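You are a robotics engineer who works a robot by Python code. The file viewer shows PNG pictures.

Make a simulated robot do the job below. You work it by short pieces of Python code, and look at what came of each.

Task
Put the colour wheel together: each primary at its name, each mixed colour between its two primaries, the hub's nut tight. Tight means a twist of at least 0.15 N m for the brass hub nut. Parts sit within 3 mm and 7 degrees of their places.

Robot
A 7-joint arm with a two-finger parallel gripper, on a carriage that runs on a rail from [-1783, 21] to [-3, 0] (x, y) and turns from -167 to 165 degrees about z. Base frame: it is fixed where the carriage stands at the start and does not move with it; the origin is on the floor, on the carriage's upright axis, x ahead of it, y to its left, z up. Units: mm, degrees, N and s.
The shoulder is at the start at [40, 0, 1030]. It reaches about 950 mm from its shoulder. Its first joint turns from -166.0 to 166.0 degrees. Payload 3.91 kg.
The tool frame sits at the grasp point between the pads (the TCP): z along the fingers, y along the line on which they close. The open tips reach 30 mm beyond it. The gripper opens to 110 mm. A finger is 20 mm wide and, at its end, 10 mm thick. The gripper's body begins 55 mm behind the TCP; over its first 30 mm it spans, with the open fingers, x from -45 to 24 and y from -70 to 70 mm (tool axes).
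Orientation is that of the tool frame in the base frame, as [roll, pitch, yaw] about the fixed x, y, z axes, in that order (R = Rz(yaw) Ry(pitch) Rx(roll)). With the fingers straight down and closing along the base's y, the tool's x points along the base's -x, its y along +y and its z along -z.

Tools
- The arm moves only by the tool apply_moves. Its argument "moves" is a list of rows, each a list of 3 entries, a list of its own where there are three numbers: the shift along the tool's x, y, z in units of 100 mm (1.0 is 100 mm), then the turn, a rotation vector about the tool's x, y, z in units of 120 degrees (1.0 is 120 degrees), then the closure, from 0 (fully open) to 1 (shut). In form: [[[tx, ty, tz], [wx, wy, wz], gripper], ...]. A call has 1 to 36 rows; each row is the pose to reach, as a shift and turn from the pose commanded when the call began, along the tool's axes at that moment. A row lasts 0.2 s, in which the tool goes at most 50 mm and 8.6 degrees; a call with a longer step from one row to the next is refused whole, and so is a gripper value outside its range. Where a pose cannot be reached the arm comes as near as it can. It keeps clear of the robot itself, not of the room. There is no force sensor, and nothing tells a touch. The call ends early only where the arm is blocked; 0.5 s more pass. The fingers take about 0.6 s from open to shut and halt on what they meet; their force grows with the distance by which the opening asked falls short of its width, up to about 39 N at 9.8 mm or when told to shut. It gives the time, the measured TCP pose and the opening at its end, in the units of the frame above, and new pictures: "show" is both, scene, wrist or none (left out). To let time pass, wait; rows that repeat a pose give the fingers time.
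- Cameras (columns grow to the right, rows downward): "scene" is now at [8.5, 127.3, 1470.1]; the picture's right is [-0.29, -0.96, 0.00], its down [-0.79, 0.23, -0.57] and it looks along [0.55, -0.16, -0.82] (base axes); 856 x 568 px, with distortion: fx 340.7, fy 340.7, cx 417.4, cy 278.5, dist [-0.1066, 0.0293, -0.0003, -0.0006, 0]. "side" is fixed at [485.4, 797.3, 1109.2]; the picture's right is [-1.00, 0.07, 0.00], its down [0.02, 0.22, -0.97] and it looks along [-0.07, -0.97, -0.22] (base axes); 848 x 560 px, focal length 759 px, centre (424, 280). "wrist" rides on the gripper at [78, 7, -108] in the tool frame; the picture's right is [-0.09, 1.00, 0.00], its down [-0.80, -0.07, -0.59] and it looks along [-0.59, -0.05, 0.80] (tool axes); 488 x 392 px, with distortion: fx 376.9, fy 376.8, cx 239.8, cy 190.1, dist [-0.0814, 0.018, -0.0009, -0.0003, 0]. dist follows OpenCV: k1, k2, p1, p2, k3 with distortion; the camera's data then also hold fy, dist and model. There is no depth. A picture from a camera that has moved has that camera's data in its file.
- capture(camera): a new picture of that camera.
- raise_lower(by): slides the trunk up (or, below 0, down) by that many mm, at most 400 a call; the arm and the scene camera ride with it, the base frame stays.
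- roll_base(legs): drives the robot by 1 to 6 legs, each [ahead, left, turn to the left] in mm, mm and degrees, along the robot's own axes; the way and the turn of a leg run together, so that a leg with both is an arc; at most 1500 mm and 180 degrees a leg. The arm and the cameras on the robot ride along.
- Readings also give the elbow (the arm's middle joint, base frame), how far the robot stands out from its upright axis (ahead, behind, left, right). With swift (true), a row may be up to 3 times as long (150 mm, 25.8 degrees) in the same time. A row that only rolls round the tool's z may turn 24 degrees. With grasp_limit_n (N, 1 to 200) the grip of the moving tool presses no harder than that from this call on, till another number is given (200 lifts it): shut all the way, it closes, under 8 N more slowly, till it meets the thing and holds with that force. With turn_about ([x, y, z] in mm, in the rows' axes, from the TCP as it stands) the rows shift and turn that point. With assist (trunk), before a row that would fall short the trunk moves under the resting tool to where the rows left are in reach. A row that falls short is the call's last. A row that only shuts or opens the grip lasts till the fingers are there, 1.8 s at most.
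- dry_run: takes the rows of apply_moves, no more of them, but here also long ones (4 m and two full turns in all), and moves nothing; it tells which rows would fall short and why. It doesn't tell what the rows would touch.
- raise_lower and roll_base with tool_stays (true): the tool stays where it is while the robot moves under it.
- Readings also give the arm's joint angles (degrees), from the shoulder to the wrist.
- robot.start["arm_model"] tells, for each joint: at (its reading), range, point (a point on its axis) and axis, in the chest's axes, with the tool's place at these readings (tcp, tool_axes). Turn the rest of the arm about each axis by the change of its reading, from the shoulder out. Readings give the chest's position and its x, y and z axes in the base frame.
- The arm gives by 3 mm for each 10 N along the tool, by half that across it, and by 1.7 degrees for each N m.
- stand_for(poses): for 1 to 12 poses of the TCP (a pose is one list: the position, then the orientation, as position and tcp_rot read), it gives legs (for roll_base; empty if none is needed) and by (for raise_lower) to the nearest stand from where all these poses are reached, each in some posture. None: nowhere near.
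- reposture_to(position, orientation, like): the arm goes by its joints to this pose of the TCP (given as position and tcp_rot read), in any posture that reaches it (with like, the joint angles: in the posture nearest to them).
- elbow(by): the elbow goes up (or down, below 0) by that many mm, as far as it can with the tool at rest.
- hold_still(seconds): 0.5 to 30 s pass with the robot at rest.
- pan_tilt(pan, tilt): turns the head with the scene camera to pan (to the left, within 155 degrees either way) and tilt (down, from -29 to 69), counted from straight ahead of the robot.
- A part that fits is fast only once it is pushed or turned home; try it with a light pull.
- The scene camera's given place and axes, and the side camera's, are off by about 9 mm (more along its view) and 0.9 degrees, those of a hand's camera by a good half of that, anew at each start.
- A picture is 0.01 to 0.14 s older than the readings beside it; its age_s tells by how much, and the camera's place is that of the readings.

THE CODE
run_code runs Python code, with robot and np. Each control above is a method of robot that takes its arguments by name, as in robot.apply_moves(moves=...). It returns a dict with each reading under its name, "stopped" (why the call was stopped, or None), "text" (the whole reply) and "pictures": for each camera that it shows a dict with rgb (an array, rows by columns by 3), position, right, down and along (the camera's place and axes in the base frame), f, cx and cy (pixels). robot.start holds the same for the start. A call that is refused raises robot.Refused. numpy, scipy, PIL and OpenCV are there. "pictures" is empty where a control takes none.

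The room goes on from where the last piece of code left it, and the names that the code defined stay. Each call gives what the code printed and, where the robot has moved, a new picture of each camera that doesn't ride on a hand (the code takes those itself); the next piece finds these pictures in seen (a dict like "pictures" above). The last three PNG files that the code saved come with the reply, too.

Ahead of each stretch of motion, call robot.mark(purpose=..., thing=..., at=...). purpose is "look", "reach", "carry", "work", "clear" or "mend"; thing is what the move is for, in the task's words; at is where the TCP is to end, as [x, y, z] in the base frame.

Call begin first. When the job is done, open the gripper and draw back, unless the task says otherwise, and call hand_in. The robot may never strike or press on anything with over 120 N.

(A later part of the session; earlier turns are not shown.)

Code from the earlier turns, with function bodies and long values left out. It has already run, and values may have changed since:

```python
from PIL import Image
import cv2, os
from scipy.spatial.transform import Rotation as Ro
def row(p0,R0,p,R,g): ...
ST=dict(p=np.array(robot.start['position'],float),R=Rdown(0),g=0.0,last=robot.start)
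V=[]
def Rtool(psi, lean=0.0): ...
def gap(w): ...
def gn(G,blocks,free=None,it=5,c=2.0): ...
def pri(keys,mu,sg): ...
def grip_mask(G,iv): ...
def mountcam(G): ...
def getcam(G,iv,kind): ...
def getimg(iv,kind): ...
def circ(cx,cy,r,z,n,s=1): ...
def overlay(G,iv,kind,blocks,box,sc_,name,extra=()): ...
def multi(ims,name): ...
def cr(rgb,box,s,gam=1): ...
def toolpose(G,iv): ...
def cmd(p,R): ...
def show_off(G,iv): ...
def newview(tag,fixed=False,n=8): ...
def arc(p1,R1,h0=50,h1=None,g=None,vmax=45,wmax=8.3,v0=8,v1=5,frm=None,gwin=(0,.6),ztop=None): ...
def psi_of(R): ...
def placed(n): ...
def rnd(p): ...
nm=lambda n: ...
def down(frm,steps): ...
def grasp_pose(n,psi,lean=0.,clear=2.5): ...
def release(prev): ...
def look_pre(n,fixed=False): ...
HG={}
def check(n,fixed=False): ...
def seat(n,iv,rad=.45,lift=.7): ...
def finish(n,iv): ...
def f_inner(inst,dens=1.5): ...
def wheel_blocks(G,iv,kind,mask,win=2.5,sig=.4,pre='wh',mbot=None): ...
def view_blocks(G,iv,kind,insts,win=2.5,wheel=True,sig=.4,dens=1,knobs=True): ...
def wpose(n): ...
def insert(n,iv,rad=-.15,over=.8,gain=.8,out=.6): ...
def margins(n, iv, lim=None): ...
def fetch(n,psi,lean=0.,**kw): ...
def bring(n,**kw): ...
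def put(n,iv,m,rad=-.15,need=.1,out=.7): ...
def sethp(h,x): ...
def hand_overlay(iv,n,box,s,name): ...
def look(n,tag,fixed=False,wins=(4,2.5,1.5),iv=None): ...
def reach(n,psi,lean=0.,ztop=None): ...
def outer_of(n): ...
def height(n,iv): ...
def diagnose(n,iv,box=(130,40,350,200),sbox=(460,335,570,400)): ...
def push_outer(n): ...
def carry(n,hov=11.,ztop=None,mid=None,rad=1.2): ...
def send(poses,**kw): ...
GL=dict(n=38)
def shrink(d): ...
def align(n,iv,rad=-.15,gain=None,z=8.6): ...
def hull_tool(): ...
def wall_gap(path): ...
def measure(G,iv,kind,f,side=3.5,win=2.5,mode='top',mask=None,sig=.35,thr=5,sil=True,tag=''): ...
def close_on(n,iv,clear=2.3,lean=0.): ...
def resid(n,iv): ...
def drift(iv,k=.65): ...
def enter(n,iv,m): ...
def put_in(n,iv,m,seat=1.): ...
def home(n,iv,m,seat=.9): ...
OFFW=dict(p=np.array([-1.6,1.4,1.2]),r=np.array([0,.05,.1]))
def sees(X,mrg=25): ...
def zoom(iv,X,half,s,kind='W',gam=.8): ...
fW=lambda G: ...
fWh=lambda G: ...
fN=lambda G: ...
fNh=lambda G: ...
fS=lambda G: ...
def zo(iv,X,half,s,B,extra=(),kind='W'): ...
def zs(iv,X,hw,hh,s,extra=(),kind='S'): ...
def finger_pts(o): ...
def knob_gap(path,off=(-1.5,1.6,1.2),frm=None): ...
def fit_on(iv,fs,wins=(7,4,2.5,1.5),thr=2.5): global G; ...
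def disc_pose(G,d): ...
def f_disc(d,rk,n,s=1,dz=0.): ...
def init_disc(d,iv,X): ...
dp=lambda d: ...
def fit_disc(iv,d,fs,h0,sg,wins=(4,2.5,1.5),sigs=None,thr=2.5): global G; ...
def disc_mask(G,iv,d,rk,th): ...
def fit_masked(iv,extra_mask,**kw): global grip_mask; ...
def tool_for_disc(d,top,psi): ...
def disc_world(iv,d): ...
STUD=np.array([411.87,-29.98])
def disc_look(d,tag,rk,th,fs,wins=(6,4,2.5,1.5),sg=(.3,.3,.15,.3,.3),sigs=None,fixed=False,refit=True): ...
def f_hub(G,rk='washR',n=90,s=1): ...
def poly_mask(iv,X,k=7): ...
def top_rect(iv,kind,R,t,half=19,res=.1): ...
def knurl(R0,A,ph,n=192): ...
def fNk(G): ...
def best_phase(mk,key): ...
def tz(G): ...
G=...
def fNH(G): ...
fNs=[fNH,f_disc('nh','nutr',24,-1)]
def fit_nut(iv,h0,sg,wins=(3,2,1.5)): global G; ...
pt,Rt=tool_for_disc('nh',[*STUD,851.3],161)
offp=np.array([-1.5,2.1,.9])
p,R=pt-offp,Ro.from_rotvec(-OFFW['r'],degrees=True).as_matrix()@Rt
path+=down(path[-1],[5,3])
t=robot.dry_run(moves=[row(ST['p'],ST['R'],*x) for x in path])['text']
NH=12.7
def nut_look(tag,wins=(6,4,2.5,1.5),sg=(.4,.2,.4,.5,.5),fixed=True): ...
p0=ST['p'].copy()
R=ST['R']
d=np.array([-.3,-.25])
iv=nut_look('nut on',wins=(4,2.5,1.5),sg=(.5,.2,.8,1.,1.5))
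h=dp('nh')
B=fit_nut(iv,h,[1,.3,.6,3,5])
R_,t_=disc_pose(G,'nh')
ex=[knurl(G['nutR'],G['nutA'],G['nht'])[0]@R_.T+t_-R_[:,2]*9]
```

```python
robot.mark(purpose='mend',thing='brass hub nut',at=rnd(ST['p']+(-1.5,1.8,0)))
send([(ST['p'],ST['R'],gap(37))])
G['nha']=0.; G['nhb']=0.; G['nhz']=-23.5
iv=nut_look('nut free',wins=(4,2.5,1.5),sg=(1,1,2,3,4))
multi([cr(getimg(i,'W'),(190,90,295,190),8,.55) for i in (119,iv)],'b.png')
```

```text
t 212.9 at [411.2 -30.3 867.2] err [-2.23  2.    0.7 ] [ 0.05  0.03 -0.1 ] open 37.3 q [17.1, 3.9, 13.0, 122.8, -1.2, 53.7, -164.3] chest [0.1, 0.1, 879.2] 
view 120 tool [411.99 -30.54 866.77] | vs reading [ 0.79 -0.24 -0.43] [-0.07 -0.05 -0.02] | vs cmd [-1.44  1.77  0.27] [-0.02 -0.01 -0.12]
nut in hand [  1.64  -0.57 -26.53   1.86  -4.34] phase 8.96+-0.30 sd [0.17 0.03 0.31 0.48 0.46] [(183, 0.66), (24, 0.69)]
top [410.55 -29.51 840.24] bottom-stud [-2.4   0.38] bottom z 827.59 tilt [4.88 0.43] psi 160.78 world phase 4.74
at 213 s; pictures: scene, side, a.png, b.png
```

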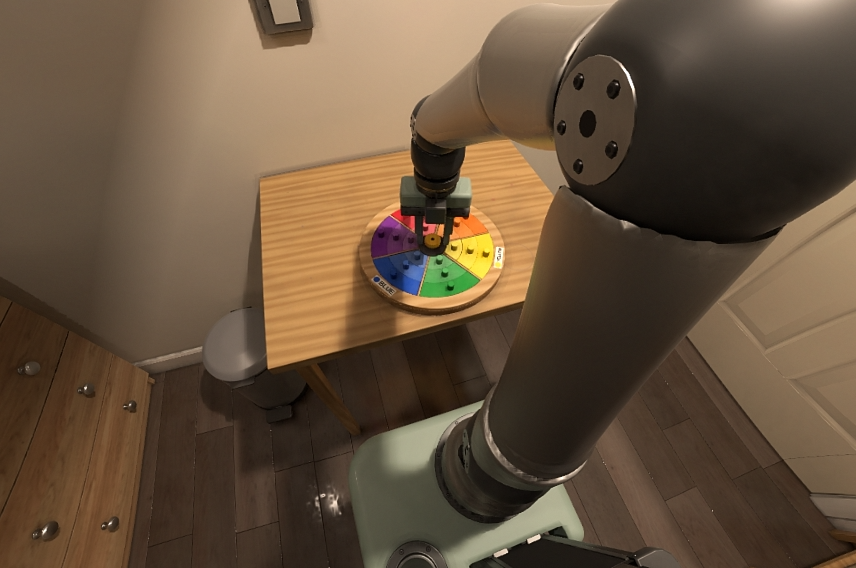

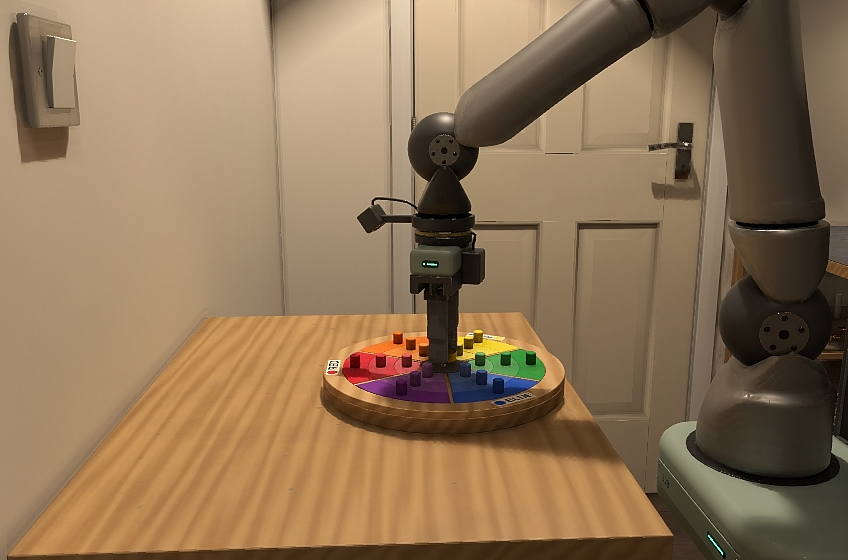

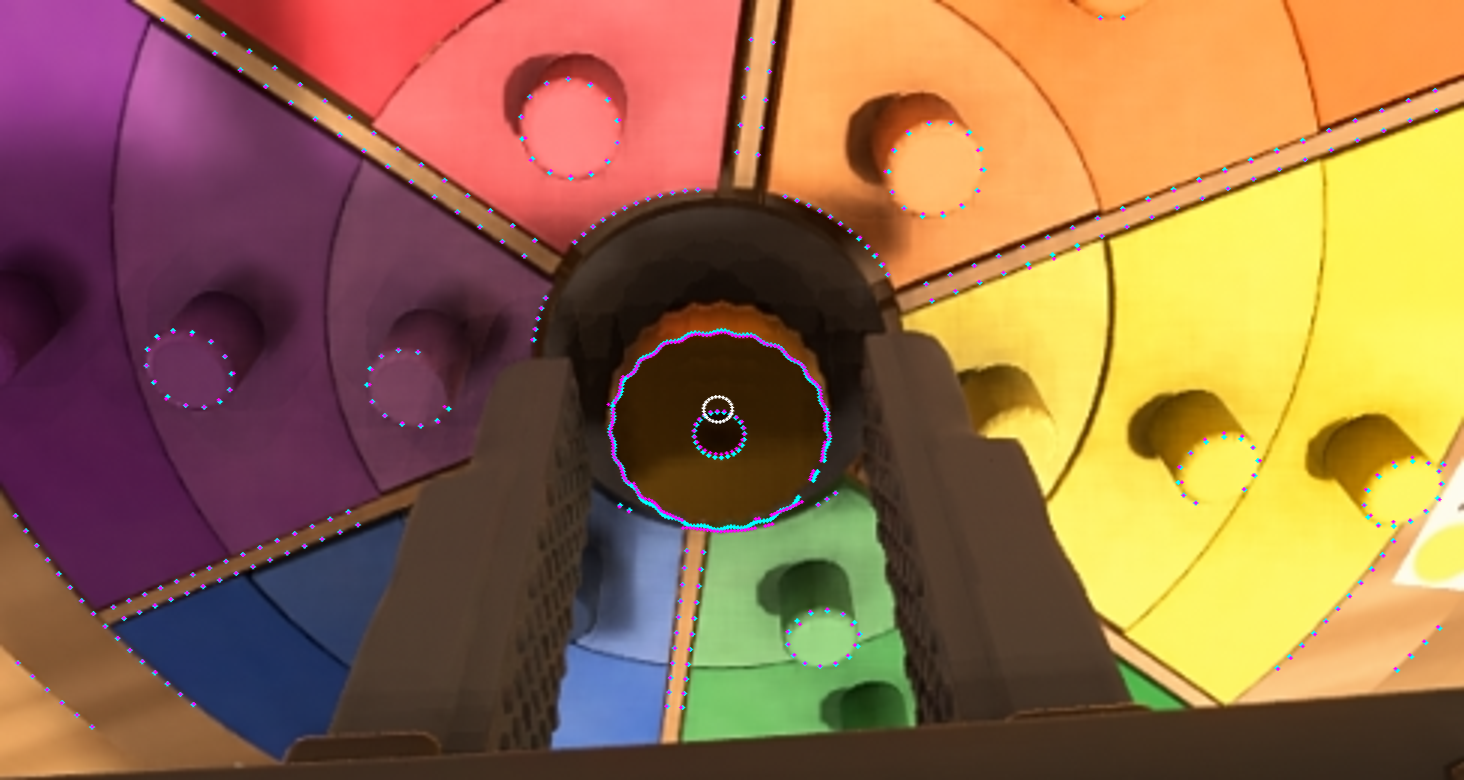

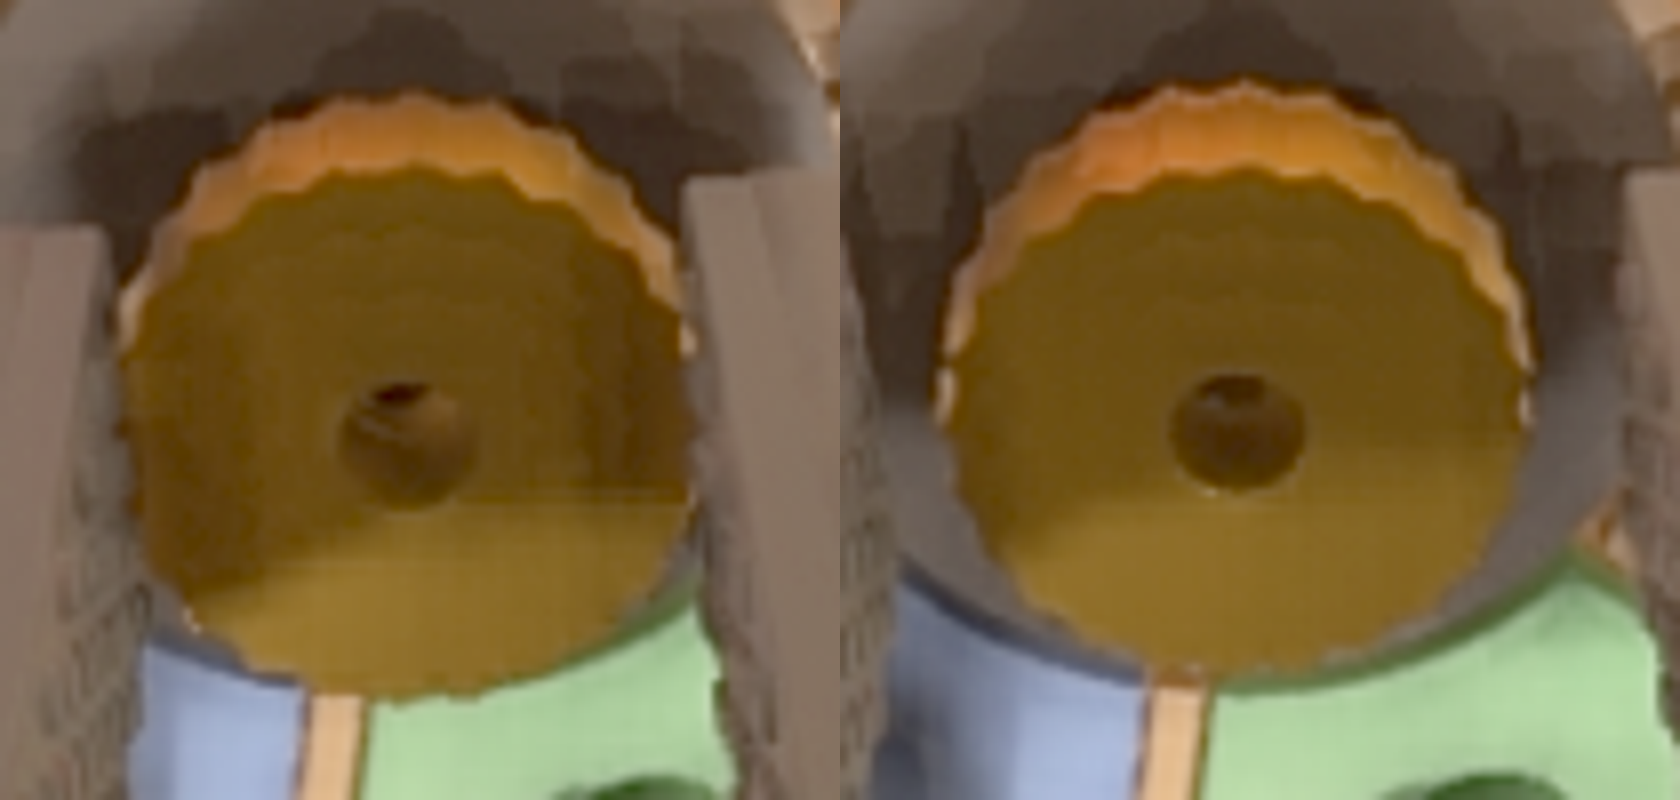

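```python
G['nutH']=9.
def near_idx(n=192,half=62): 
    a=(np.arange(n)*360/n+180+180)%360-180; return np.abs(a)<half     # toward the camera (-x in the flipped frame)
def f_near(dz):
    def f(G):
        R,t=disc_pose(G,'nh'); P,N=knurl(G['nutR'],G['nutA'],G['nht']); s=near_idx(); P=P[s]+[0,0,-G['nutH']*dz]; return P@R.T+t,N[s]@R.T
    return f
def fit_nut2(iv,axis=.3,tilt=3.,wins=(3,2,1.5),freeH=False,hprior=None,show=True):
    global G
    ks=['nh'+a for a in 'xyzab']; m=grip_mask(G,iv); Rt,tt=toolpose(G,iv)
    def pw(G):
        Rl,tl=disc_pose(G,'nh'); R=Rt@Rl; t=Rt@tl+tt; c=t-R[:,2]*10
        return np.r_[(c[:2]-STUD)/axis,np.degrees(R[:2,2])/tilt]
    pw.plain=True; ex=[pw]+([hprior] if hprior else [])
    for j,win in enumerate(wins):
        if j==1: best_phase(lambda:measure(G,iv,'H',f_near(0),win=win,mode='any',mask=m,thr=2.5),'nht')
        B=[measure(G,iv,'H',f,win=win,mode='any',mask=m,thr=2.,sig=s) for f,s in ((f_near(0),.5),(f_near(1),.6),(fNs[1],.5))]; B=[b for b in B if b]
        G,sd_=gn(G,B+ex,free=lambda k:k in ks or (k=='nht' and j>0) or (freeH and k=='nutH'),it=4)
    R,t=disc_world(iv,'nh'); ps=psi_of(Rt)
    print('nut in tool',dp('nh'),'phase %.2f'%(G['nht']%15),'H %.2f'%G['nutH'],'sd',np.array([sd_[k] for k in ks]),[(len(b.W),float(np.sqrt(np.mean((b(G)/b.W)**2)).round(2))) for b in B])
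    print('  top',t.round(2),'tilt',np.degrees(R[:2,2]).round(1),'psi %.2f'%ps,'world phase %.2f'%((ps+G['nht'])%15))
    V[iv]['nut']=dict(t=t,psi=ps,ph=G['nht']%15,h=dp('nh'),tilt=np.degrees(R[:2,2]))
    return B
def nut_img(iv,B,s=8,box=(185,85,300,195)):
    v=V[iv]; keep=v['cam'].rgb if hasattr(v['cam'],'rgb') else None
    im=np.array(cr(getimg(iv,'W'),box,s,.6)); tr=lambda u:tuple(np.round(((u-box[:2]+.5)*s-.5)*16).astype(int).tolist())
    for b in B:
        for u in mountcam(G).proj(b.f(G)[0][b.ii]): cv2.circle(im,tr(u),24,(0,255,255),-1,cv2.LINE_AA,4)
    for u in getcam(G,iv,'W').proj(fS(G)[0]): cv2.circle(im,tr(u),16,(255,255,255),-1,cv2.LINE_AA,4)
    return Image.fromarray(im)
sethp_=lambda h:G.update({'nh'+a:float(x) for a,x in zip('xyzab',h)})
sethp_(HG['nut']); G['nht']=.4
B=fit_nut2(118,axis=50,freeH=True,hprior=pri(['nhx','nhy','nhz','nha','nhb'],HG['nut'],[.1,.1,.1,.2,.2])); i0=nut_img(118,B,5)
sethp_([0,0,-22.7,0,-4]); G['nht']=8.7; B=fit_nut2(119,axis=.4,tilt=6); i1=nut_img(119,B,5)
sethp_([0,-.5,-23.3,0,-1]); G['nht']=8.7; B=fit_nut2(120); i2=nut_img(120,B,5)
multi([i0,i1,i2],'a.png')
multi([zs(i,[412,-30,836],30,24,14) for i in (119,120)],'b.png')
```

```text
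nut in tool [  0.29   0.07 -22.9   -0.37   0.32] phase 0.70 H 9.46 sd [0.05 0.04 0.09 0.18 0.19] [(52, 0.13), (59, 0.13), (17, 0.41)]
  top [412.43 -29.51 851.16] tilt [-0.2 -0.1] psi 160.79 world phase 11.49
nut in tool [  0.04  -0.   -22.87  -0.    -3.74] phase 8.56 H 9.46 sd [0.19 0.04 0.42 0.51 0.29] [(51, 0.14), (55, 0.16), (22, 0.39)]
  top [411.79 -30.57 843.38] tilt [ 3.7 -1.2] psi 160.77 world phase 4.33
nut in tool [  0.95  -0.59 -25.83  -0.22   0.7 ] phase 8.20 H 9.46 sd [0.16 0.03 0.36 0.38 0.28] [(67, 0.16), (67, 0.16), (24, 0.23)]
  top [411.21 -29.71 840.94] tilt [-0.6  0.1] psi 160.78 world phase 3.98
at 213 s; pictures: a.png, t.png, b.png
```

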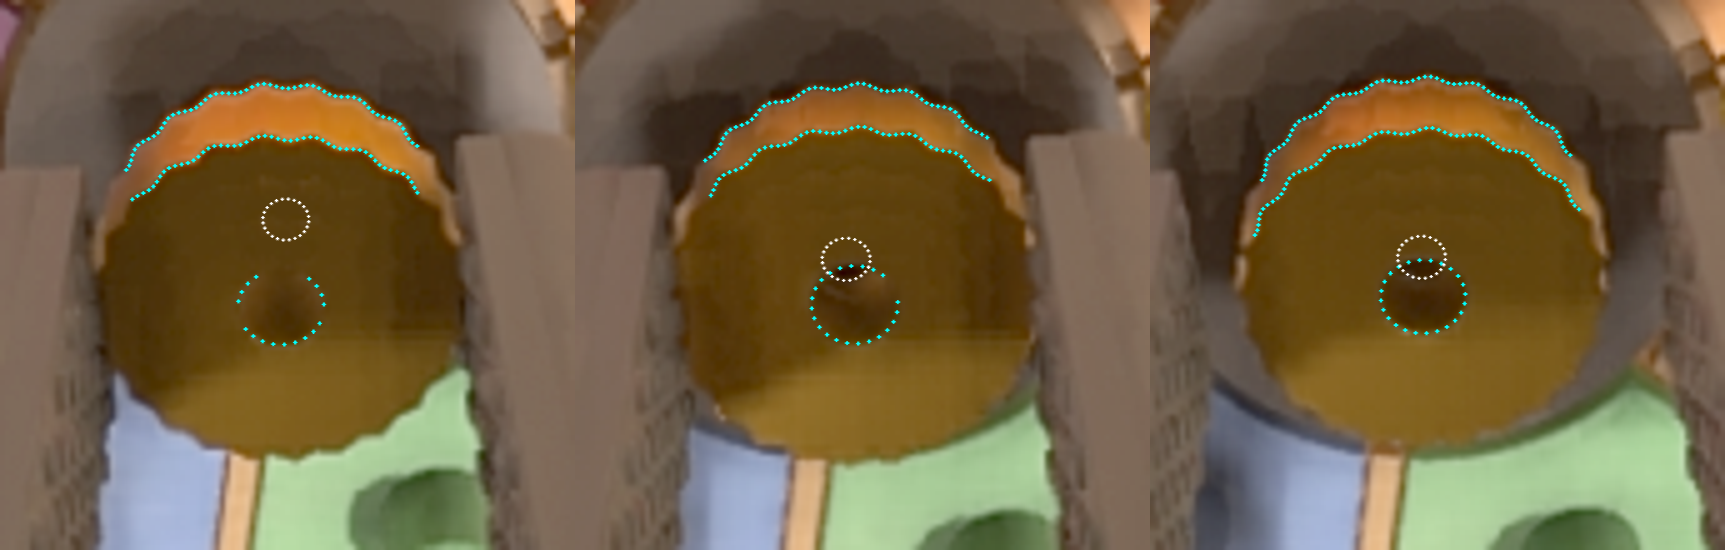

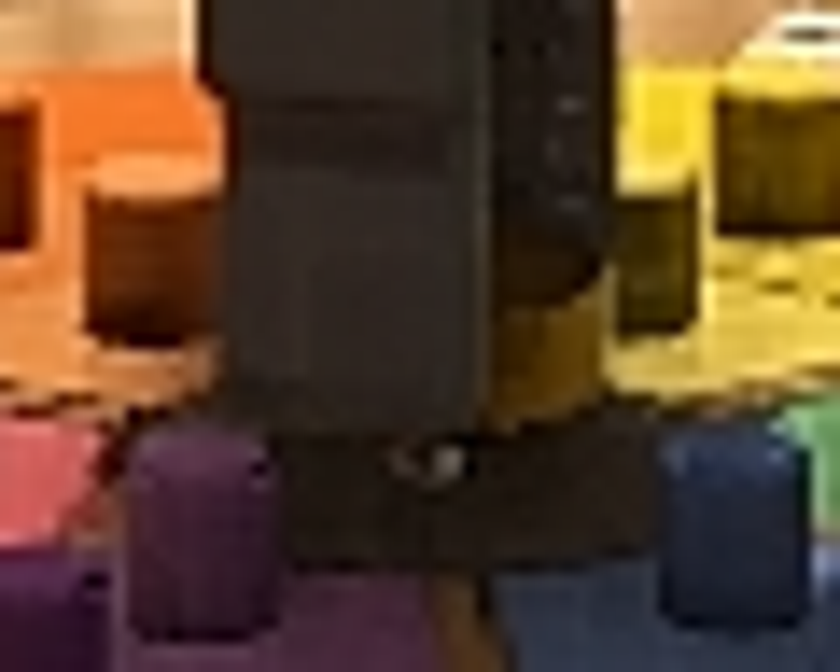

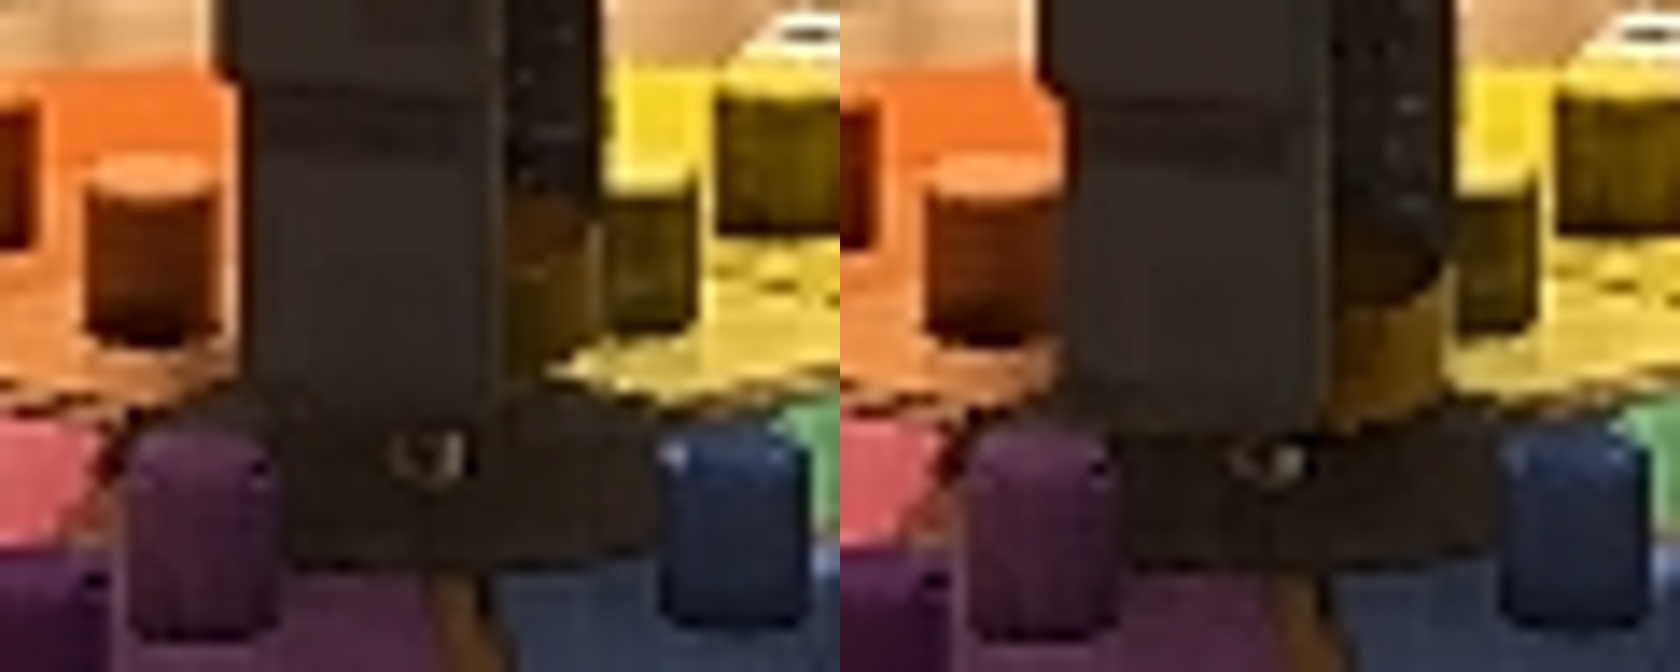

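```python
Z=lambda a:Ro.from_euler('z',a,degrees=True).as_matrix()
def roll_rows(deg,g,step=23.5):
    # deg>0: clockwise seen from above (about the tool's +z)
    n=2
    while True:
        w=np.minimum(1,np.minimum(np.arange(1,n+1),np.arange(n,0,-1))/2.); w=w/w.sum()*abs(deg)
        if w.max()<=step: break
        n+=1
    return np.cumsum(w)*np.sign(deg)
def roll(deg,g=None,step=23.5,pre=[],post=[]):
    p,R,g0=pre[-1] if pre else (ST['p'],ST['R'],ST['g']); g=g0 if g is None else g
    rows=list(pre)+[(p,R@Z(a),g) for a in roll_rows(deg,g,step)]
    rows+=[(p+d,rows[-1][1],gg) for d,gg in post]
    return send(rows)
GL['n']=8
R=cmd([0,0,0],Rtool(161,0))[1]; p=ST['p']+(-.1,.45,-4.3)
robot.mark(purpose='reach',thing='brass hub nut',at=rnd(p+(-1.5,1.8,.5)))
send([((ST['p']+p)/2,R,gap(36)),(p,R,gap(35)),(p,R,gap(35)),(p,R,1.)])
def nut_view(tag,fixed=True,**kw):
    iv=newview(tag,fixed); Rt,tt=toolpose(G,iv); init_disc('nh',iv,[*STUD,NZ['z']])
    b,_=fit_masked(iv,disc_mask(G,iv,'nh','nutR',9)|poly_mask(iv,circ(*STUD,25.8,825,40)[0],3),wins=(6,4,2.5,1.5)); show_off(G,iv)
    init_disc('nh',iv,[*STUD,NZ['z']]); B=fit_nut2(iv,**kw); NZ['z']=V[iv]['nut']['t'][2]; V[iv]['B']=B; V[iv]['b']=b
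    return iv
NZ=dict(z=841.3)
iv=nut_view('nut regrip'); ivA=iv
multi([nut_img(iv,V[iv]['B'],7),zs(iv,[412,-30,836],30,24,16)],'a.png')
```

```text
t 214.6 at [411.6 -30.9 863.1] err [-1.73  0.95  0.9 ] [-0.06  0.23 -0.25] open 27.4 q [17.0, 4.0, 13.0, 123.4, -1.4, 52.8, -163.9] chest [0.1, 0.1, 879.2] 
view 121 tool [411.68 -29.83 862.71] | vs reading [ 0.08  1.07 -0.39] [-0.09 -0.11 -0.01] | vs cmd [-1.65  2.03  0.51] [-0.15  0.11 -0.26]
nut in tool [  0.57   0.03 -21.94  -0.44   0.7 ] phase 8.22 H 9.46 sd [0.17 0.04 0.38 0.5  0.28] [(50, 0.14), (54, 0.14), (24, 0.19)]
  top [411.12 -29.72 840.77] tilt [-0.8 -0. ] psi 160.69 world phase 3.91
at 215 s; pictures: scene, side, t.png, a.png
```

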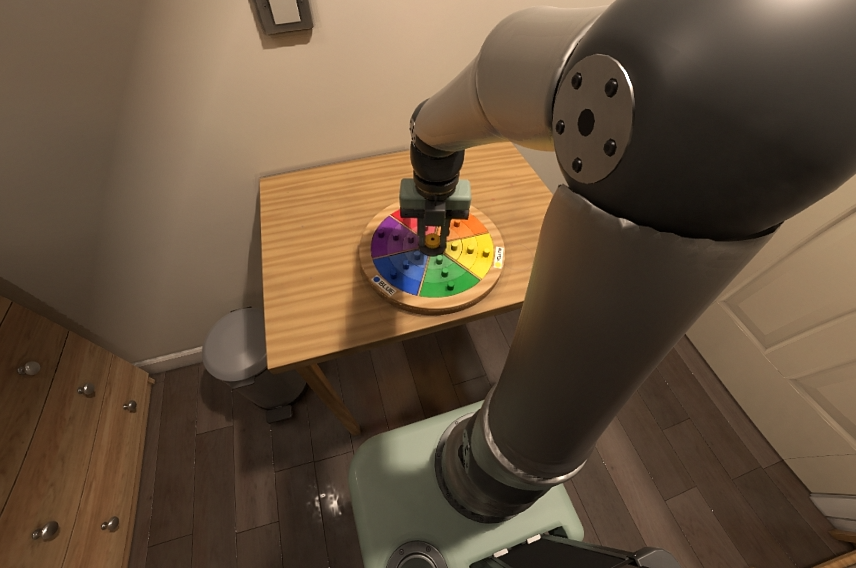

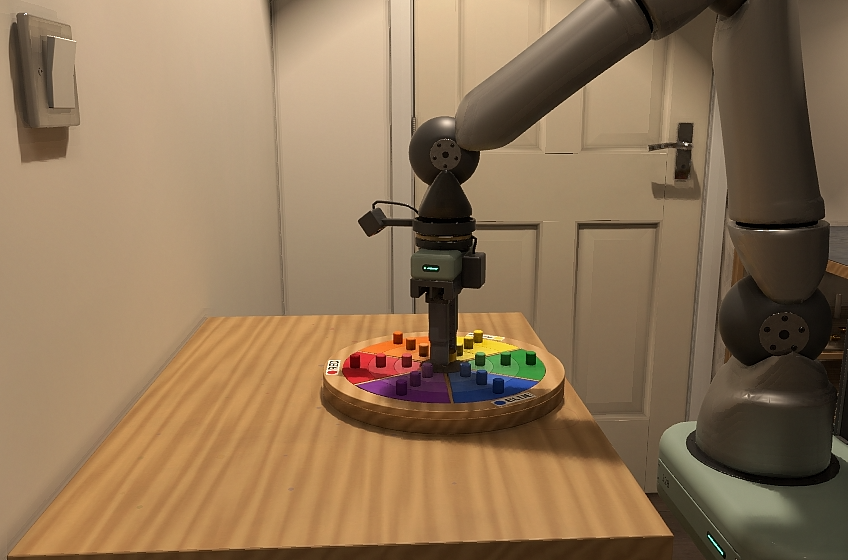

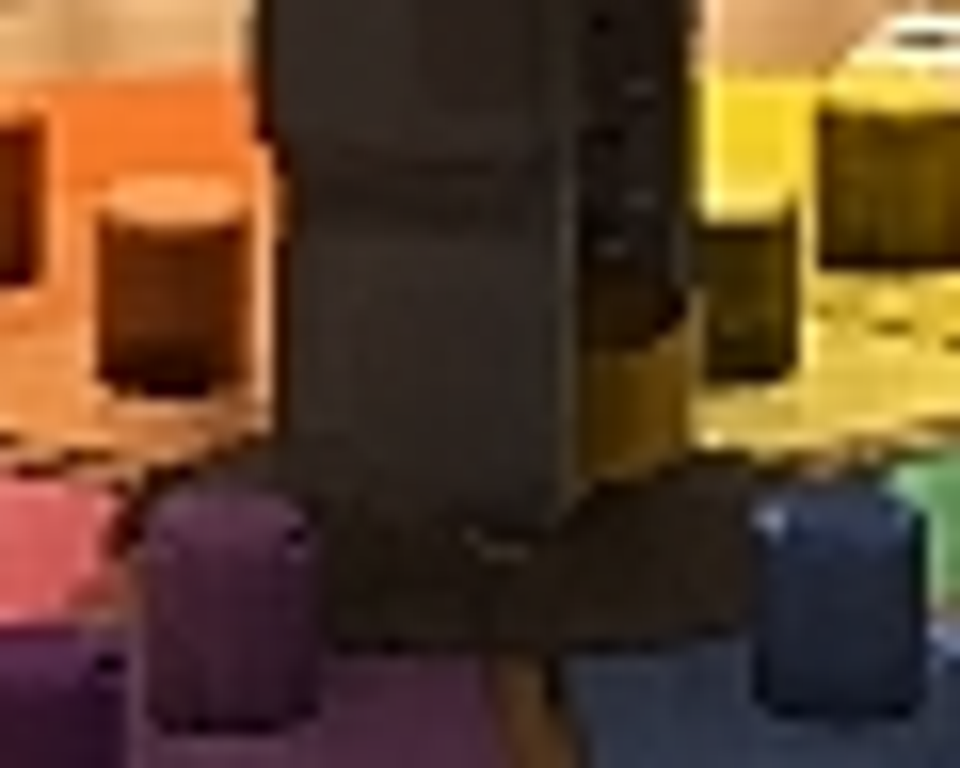

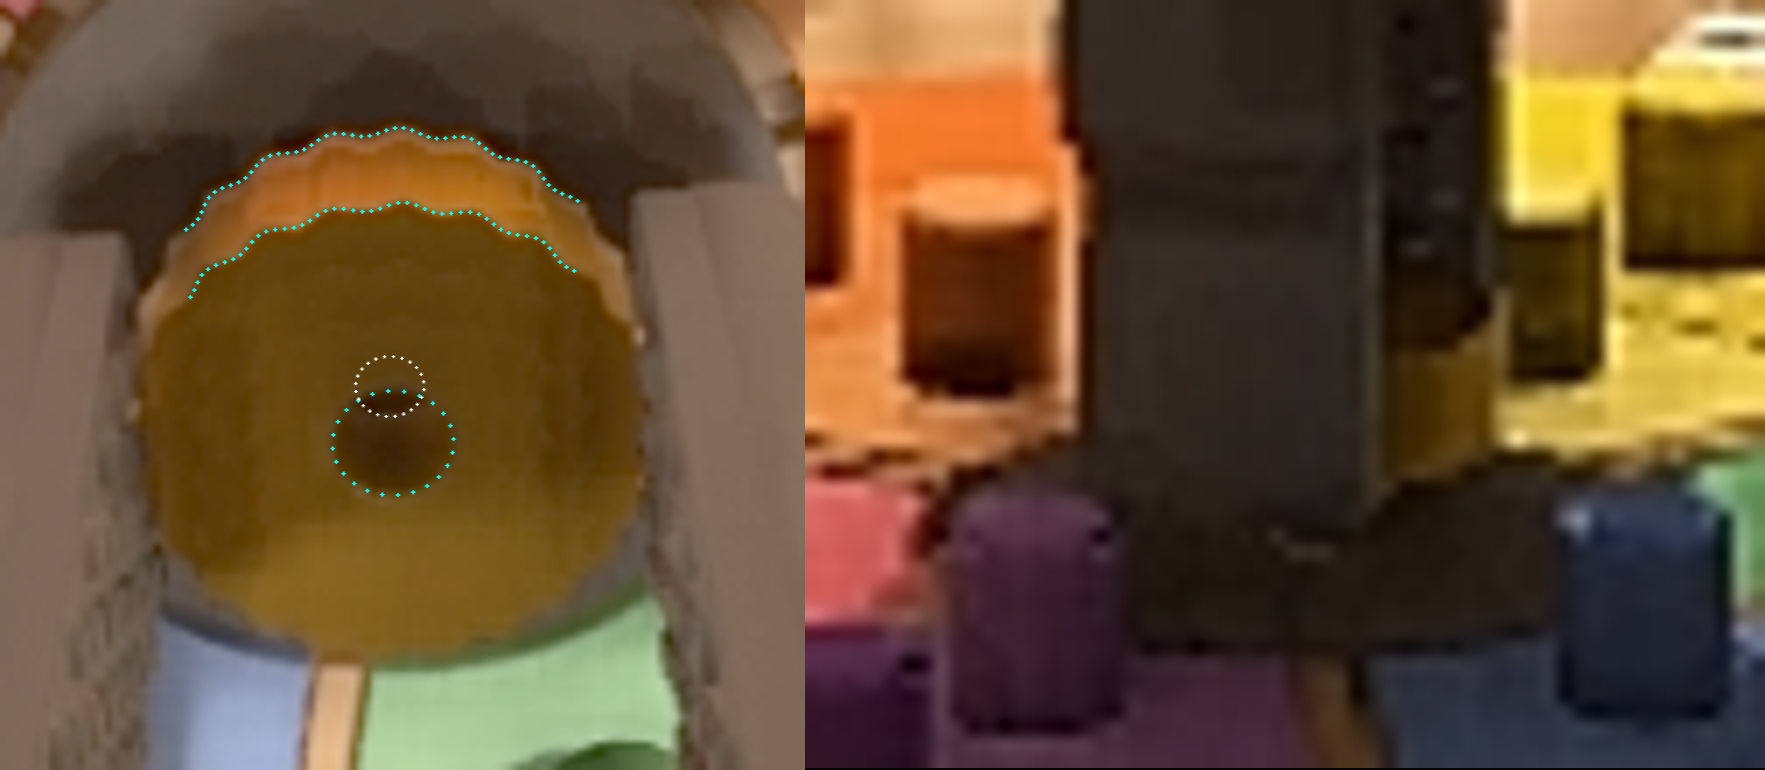

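```python
robot.mark(purpose='work',thing='brass hub nut',at=rnd(ST['p']+(-1.5,1.8,-.5)))
roll(251,pre=[(ST['p']+(0,0,-1.2),ST['R'],1.)])
iv=nut_view('nut 251')
multi([nut_img(iv,V[iv]['B'],7),zs(iv,[412,-30,836],30,24,16)],'a.png')
overlay(G,iv,'W',V[iv]['b'],(0,0,488,260),3,'b.png')
```

```text
t 217.6 at [412.  -29.8 862.5] err [-1.33  2.05  1.5 ] [ 0.    0.1  -0.05] open 27.4 q [4.4, 4.0, -0.3, 123.5, 0.2, 52.5, 85.3] chest [0.1, 0.1, 879.2] 
view 122 tool [411.82 -30.14 862.09] | vs reading [-0.18 -0.34 -0.41] [ 0.16 -0.09  0.1 ] | vs cmd [-1.5   1.71  1.08] [0.16 0.01 0.05]
nut in tool [  0.61   0.02 -21.65  -0.09   0.19] phase 7.89 H 9.46 sd [0.17 0.04 0.38 0.5  0.28] [(50, 0.3), (54, 0.19), (24, 0.19)]
  top [411.88 -30.7  840.44] tilt [ 0.  -0.4] psi -90.00 world phase 7.90
at 218 s; pictures: scene, side, t.png, a.png, b.png
```

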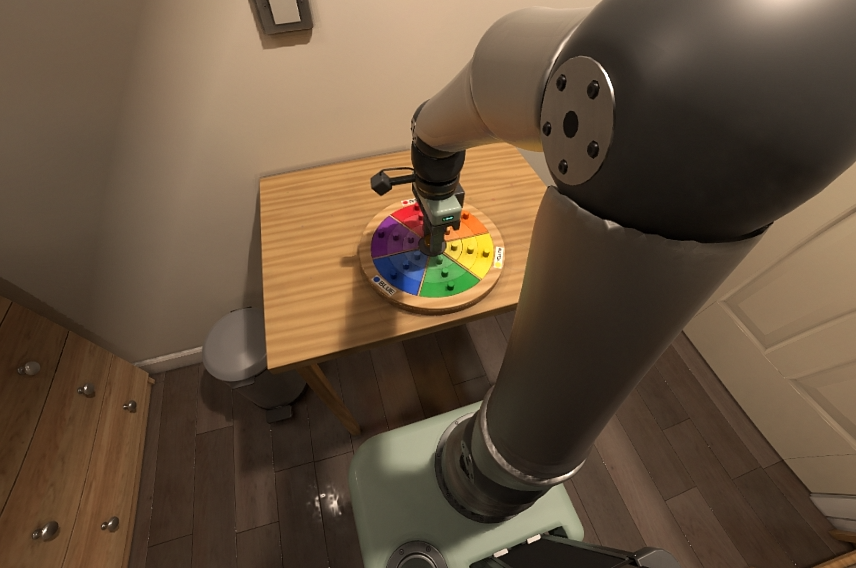

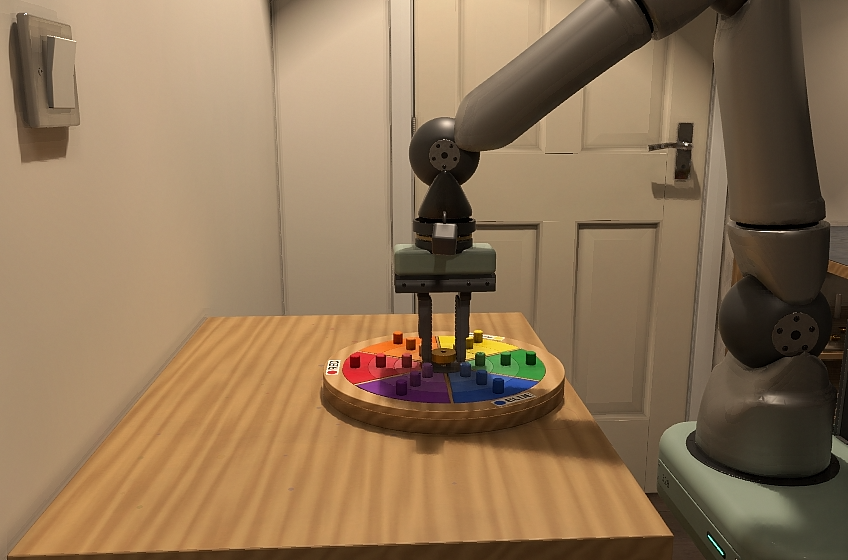

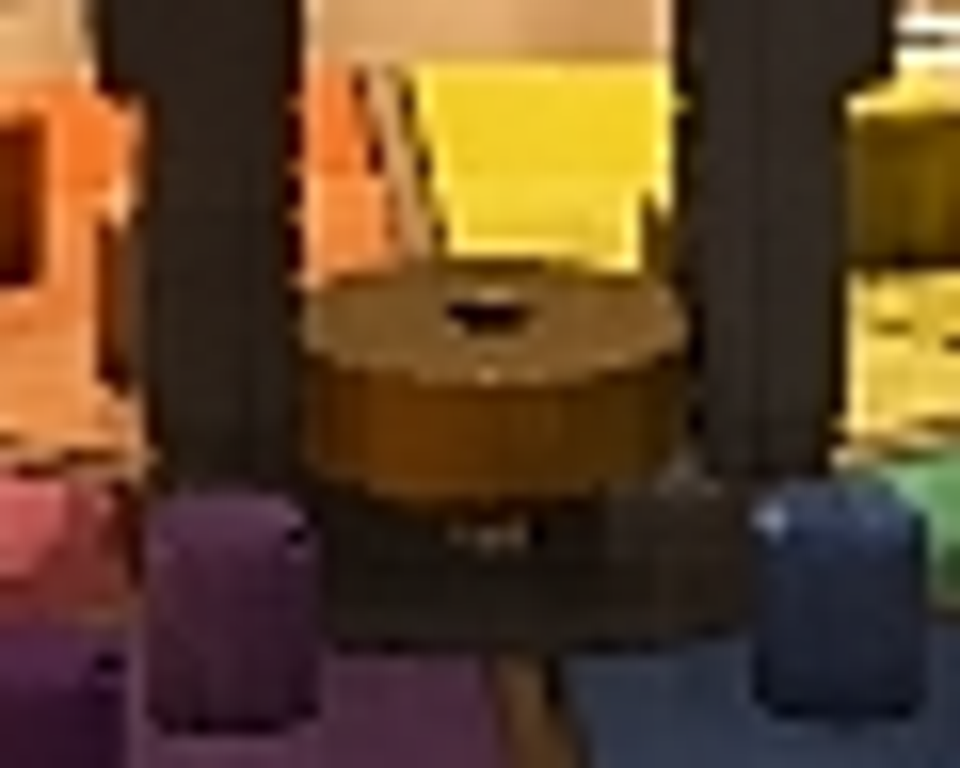

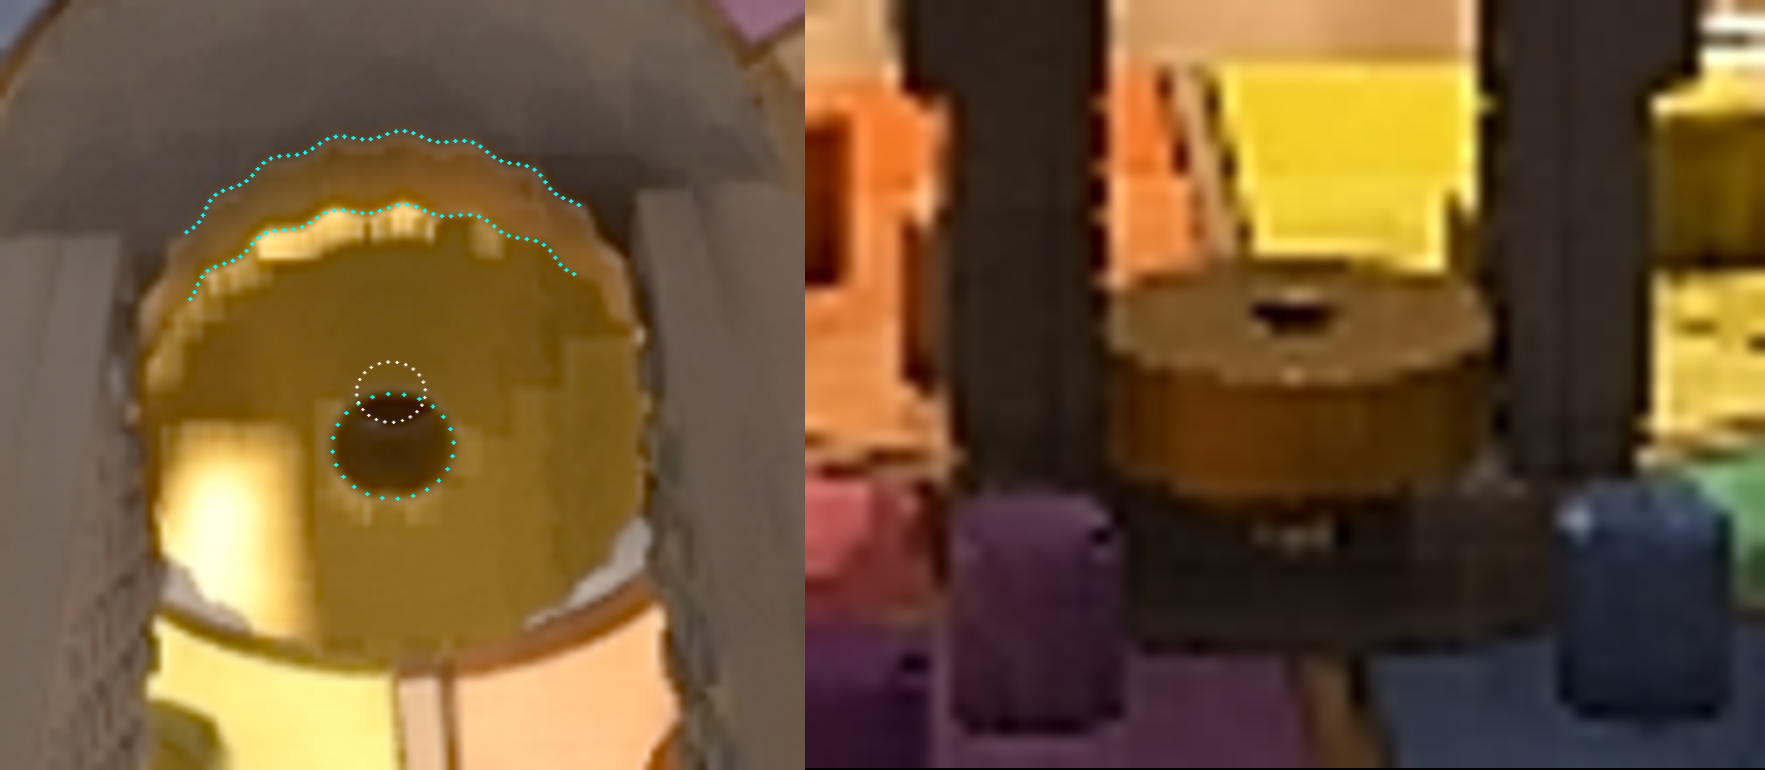

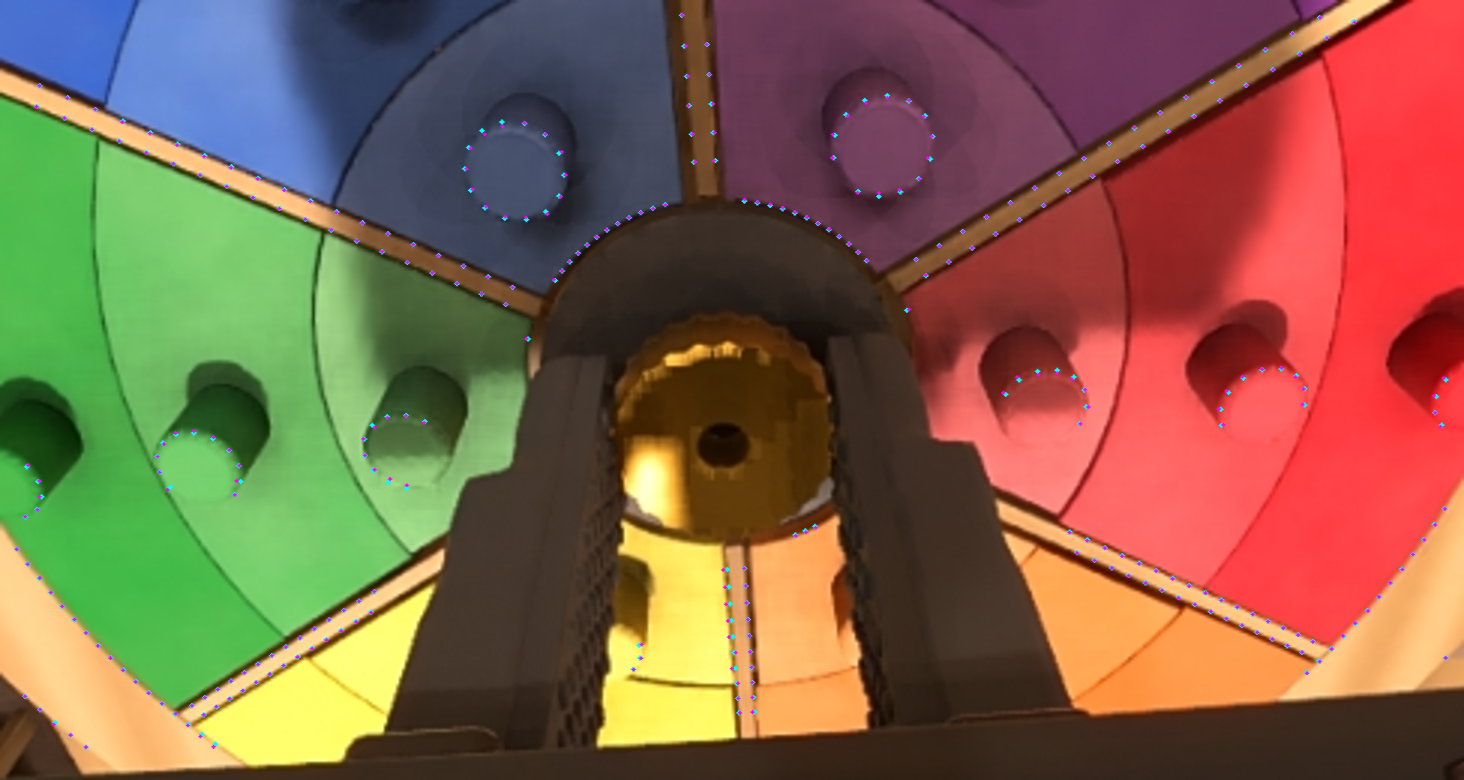

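```python
def nut_height(iv):
    # nut upright on the stud's axis: only height and phase are free
    global G
    keep=dict(G); init_disc('nh',iv,[*STUD,841.]); G['nht']=V[iv]['nut']['ph']; Rt,tt=toolpose(G,iv); m=grip_mask(G,iv)
    G.update(qz=V[iv]['nut']['t'][2]+1,qx=STUD[0],qy=STUD[1]); ps=psi_of(Rt); a=(np.arange(192)*360/192-ps-180+180)%360-180; s=np.abs(a)<62
    def mk(dz):
        def f(G):
            P,N=knurl(G['nutR'],G['nutA'],G['qt']); return P[s]+[G['qx'],G['qy'],G['qz']-dz*G['nutH']],N[s]
        return f
    G['qt']=ps+G['nht']; fh=lambda G:circ(G['qx'],G['qy'],G['nutr'],G['qz'],24,-1)
    for win in (2.5,1.5):
        B=[measure(G,iv,'W',f,win=win,mode='any',mask=m,thr=2.,sig=.5) for f in (mk(0),mk(1),fh)]; B=[b for b in B if b]
        G,sd_=gn(G,B+[pri(['qx','qy'],STUD,.03)],free=lambda k:k in('qz','qt','qx','qy'),it=3)
    out=(G['qz'],G['qt']%15); G=keep; return np.round(out,2)
for i in (120,121,122): print(i,nut_height(i),toolpose(G,i)[1].round(2))
def side_height(iv,xy,z0,show=None):
    global G
    G.update(sz=z0,sx=xy[0]); c=getcam(G,iv,'S'); dv=np.array([*xy,z0])-c.t; az=np.degrees(np.arctan2(-dv[1],-dv[0]))
    a=(np.arange(60)*6-az+180)%360-180
    def mk(dz,s):
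        def f(G):
            P,N=circ(G['sx'],xy[1],G['nutR'],G['sz']-dz*G['nutH'],60); return P[s],N[s]
        return f
    res=[]
    for nme,f in (('near top',mk(0,np.abs(a)<45)),('near low',mk(1,np.abs(a)<45)),('far top',mk(0,np.abs(a)>135))):
        G['sz']=z0
        for win in (1.5,1.):
            b=measure(G,iv,'S',f,win=win,mode='any',thr=2.)
            if b is None: break
            G,_=gn(G,[b],free=lambda k:k=='sz',it=3)
        res.append(round(G['sz'],2))
    return res
print('table',side_height(109,[G['nutx'],G['nuty']],812.1),side_height(116,[G['nutx'],G['nuty']],812.1)); print('wheel',side_height(122,STUD,841.3))
# hub plate top from the side picture and the wrist views
G.update(hubx=STUD[0],huby=STUD[1],hubz=825.2,huba=0.,hubb=0.)
Bh=[]
for win in (2,1.2):
    Bh=[measure(G,i,'W',f_hub,win=win,mode='any',mask=grip_mask(G,i)|(poly_mask(i,np.vstack([circ(*STUD,15,z,30)[0] for z in (828,852)])) if i>115 else False),thr=1.5) for i in (115,118,119,120,121,122)]; Bh=[b for b in Bh if b]
    G,sd=gn(G,Bh,free=lambda k:k.startswith('hub'))
print({k:(round(G[k],2),round(float(sd[k]),2)) for k in sd},[(len(b.W),float(np.sqrt(np.mean((b(G)/b.W)**2)).round(2))) for b in Bh])
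ex=[circ(*STUD,14.7,z,30)[0] for z in (841.3,841.3-9.46)]+[f_hub(G)[0][::2]]
zs(122,[412,-30,836],30,24,20,ex).save('a.png')
```

```text
120 [842.56   3.95] [411.99 -30.54 866.77]
121 [842.52   3.79] [411.68 -29.83 862.71]
122 [841.99   7.8 ] [411.82 -30.14 862.09]
table [812.03, 813.0, 812.33] [812.19, 813.08, 812.48]
wheel [841.5, 842.21, 841.56]
{'huba': (1.07, 0.14), 'hubb': (-0.87, 0.13), 'hubx': (np.float64(411.64), 0.02), 'huby': (np.float64(-29.86), 0.02), 'hubz': (824.55, 0.05)} [(82, 0.35), (32, 0.7), (24, 0.62), (25, 0.71), (22, 0.73), (32, 0.4)]
at 218 s; pictures: t.png, a.png
```

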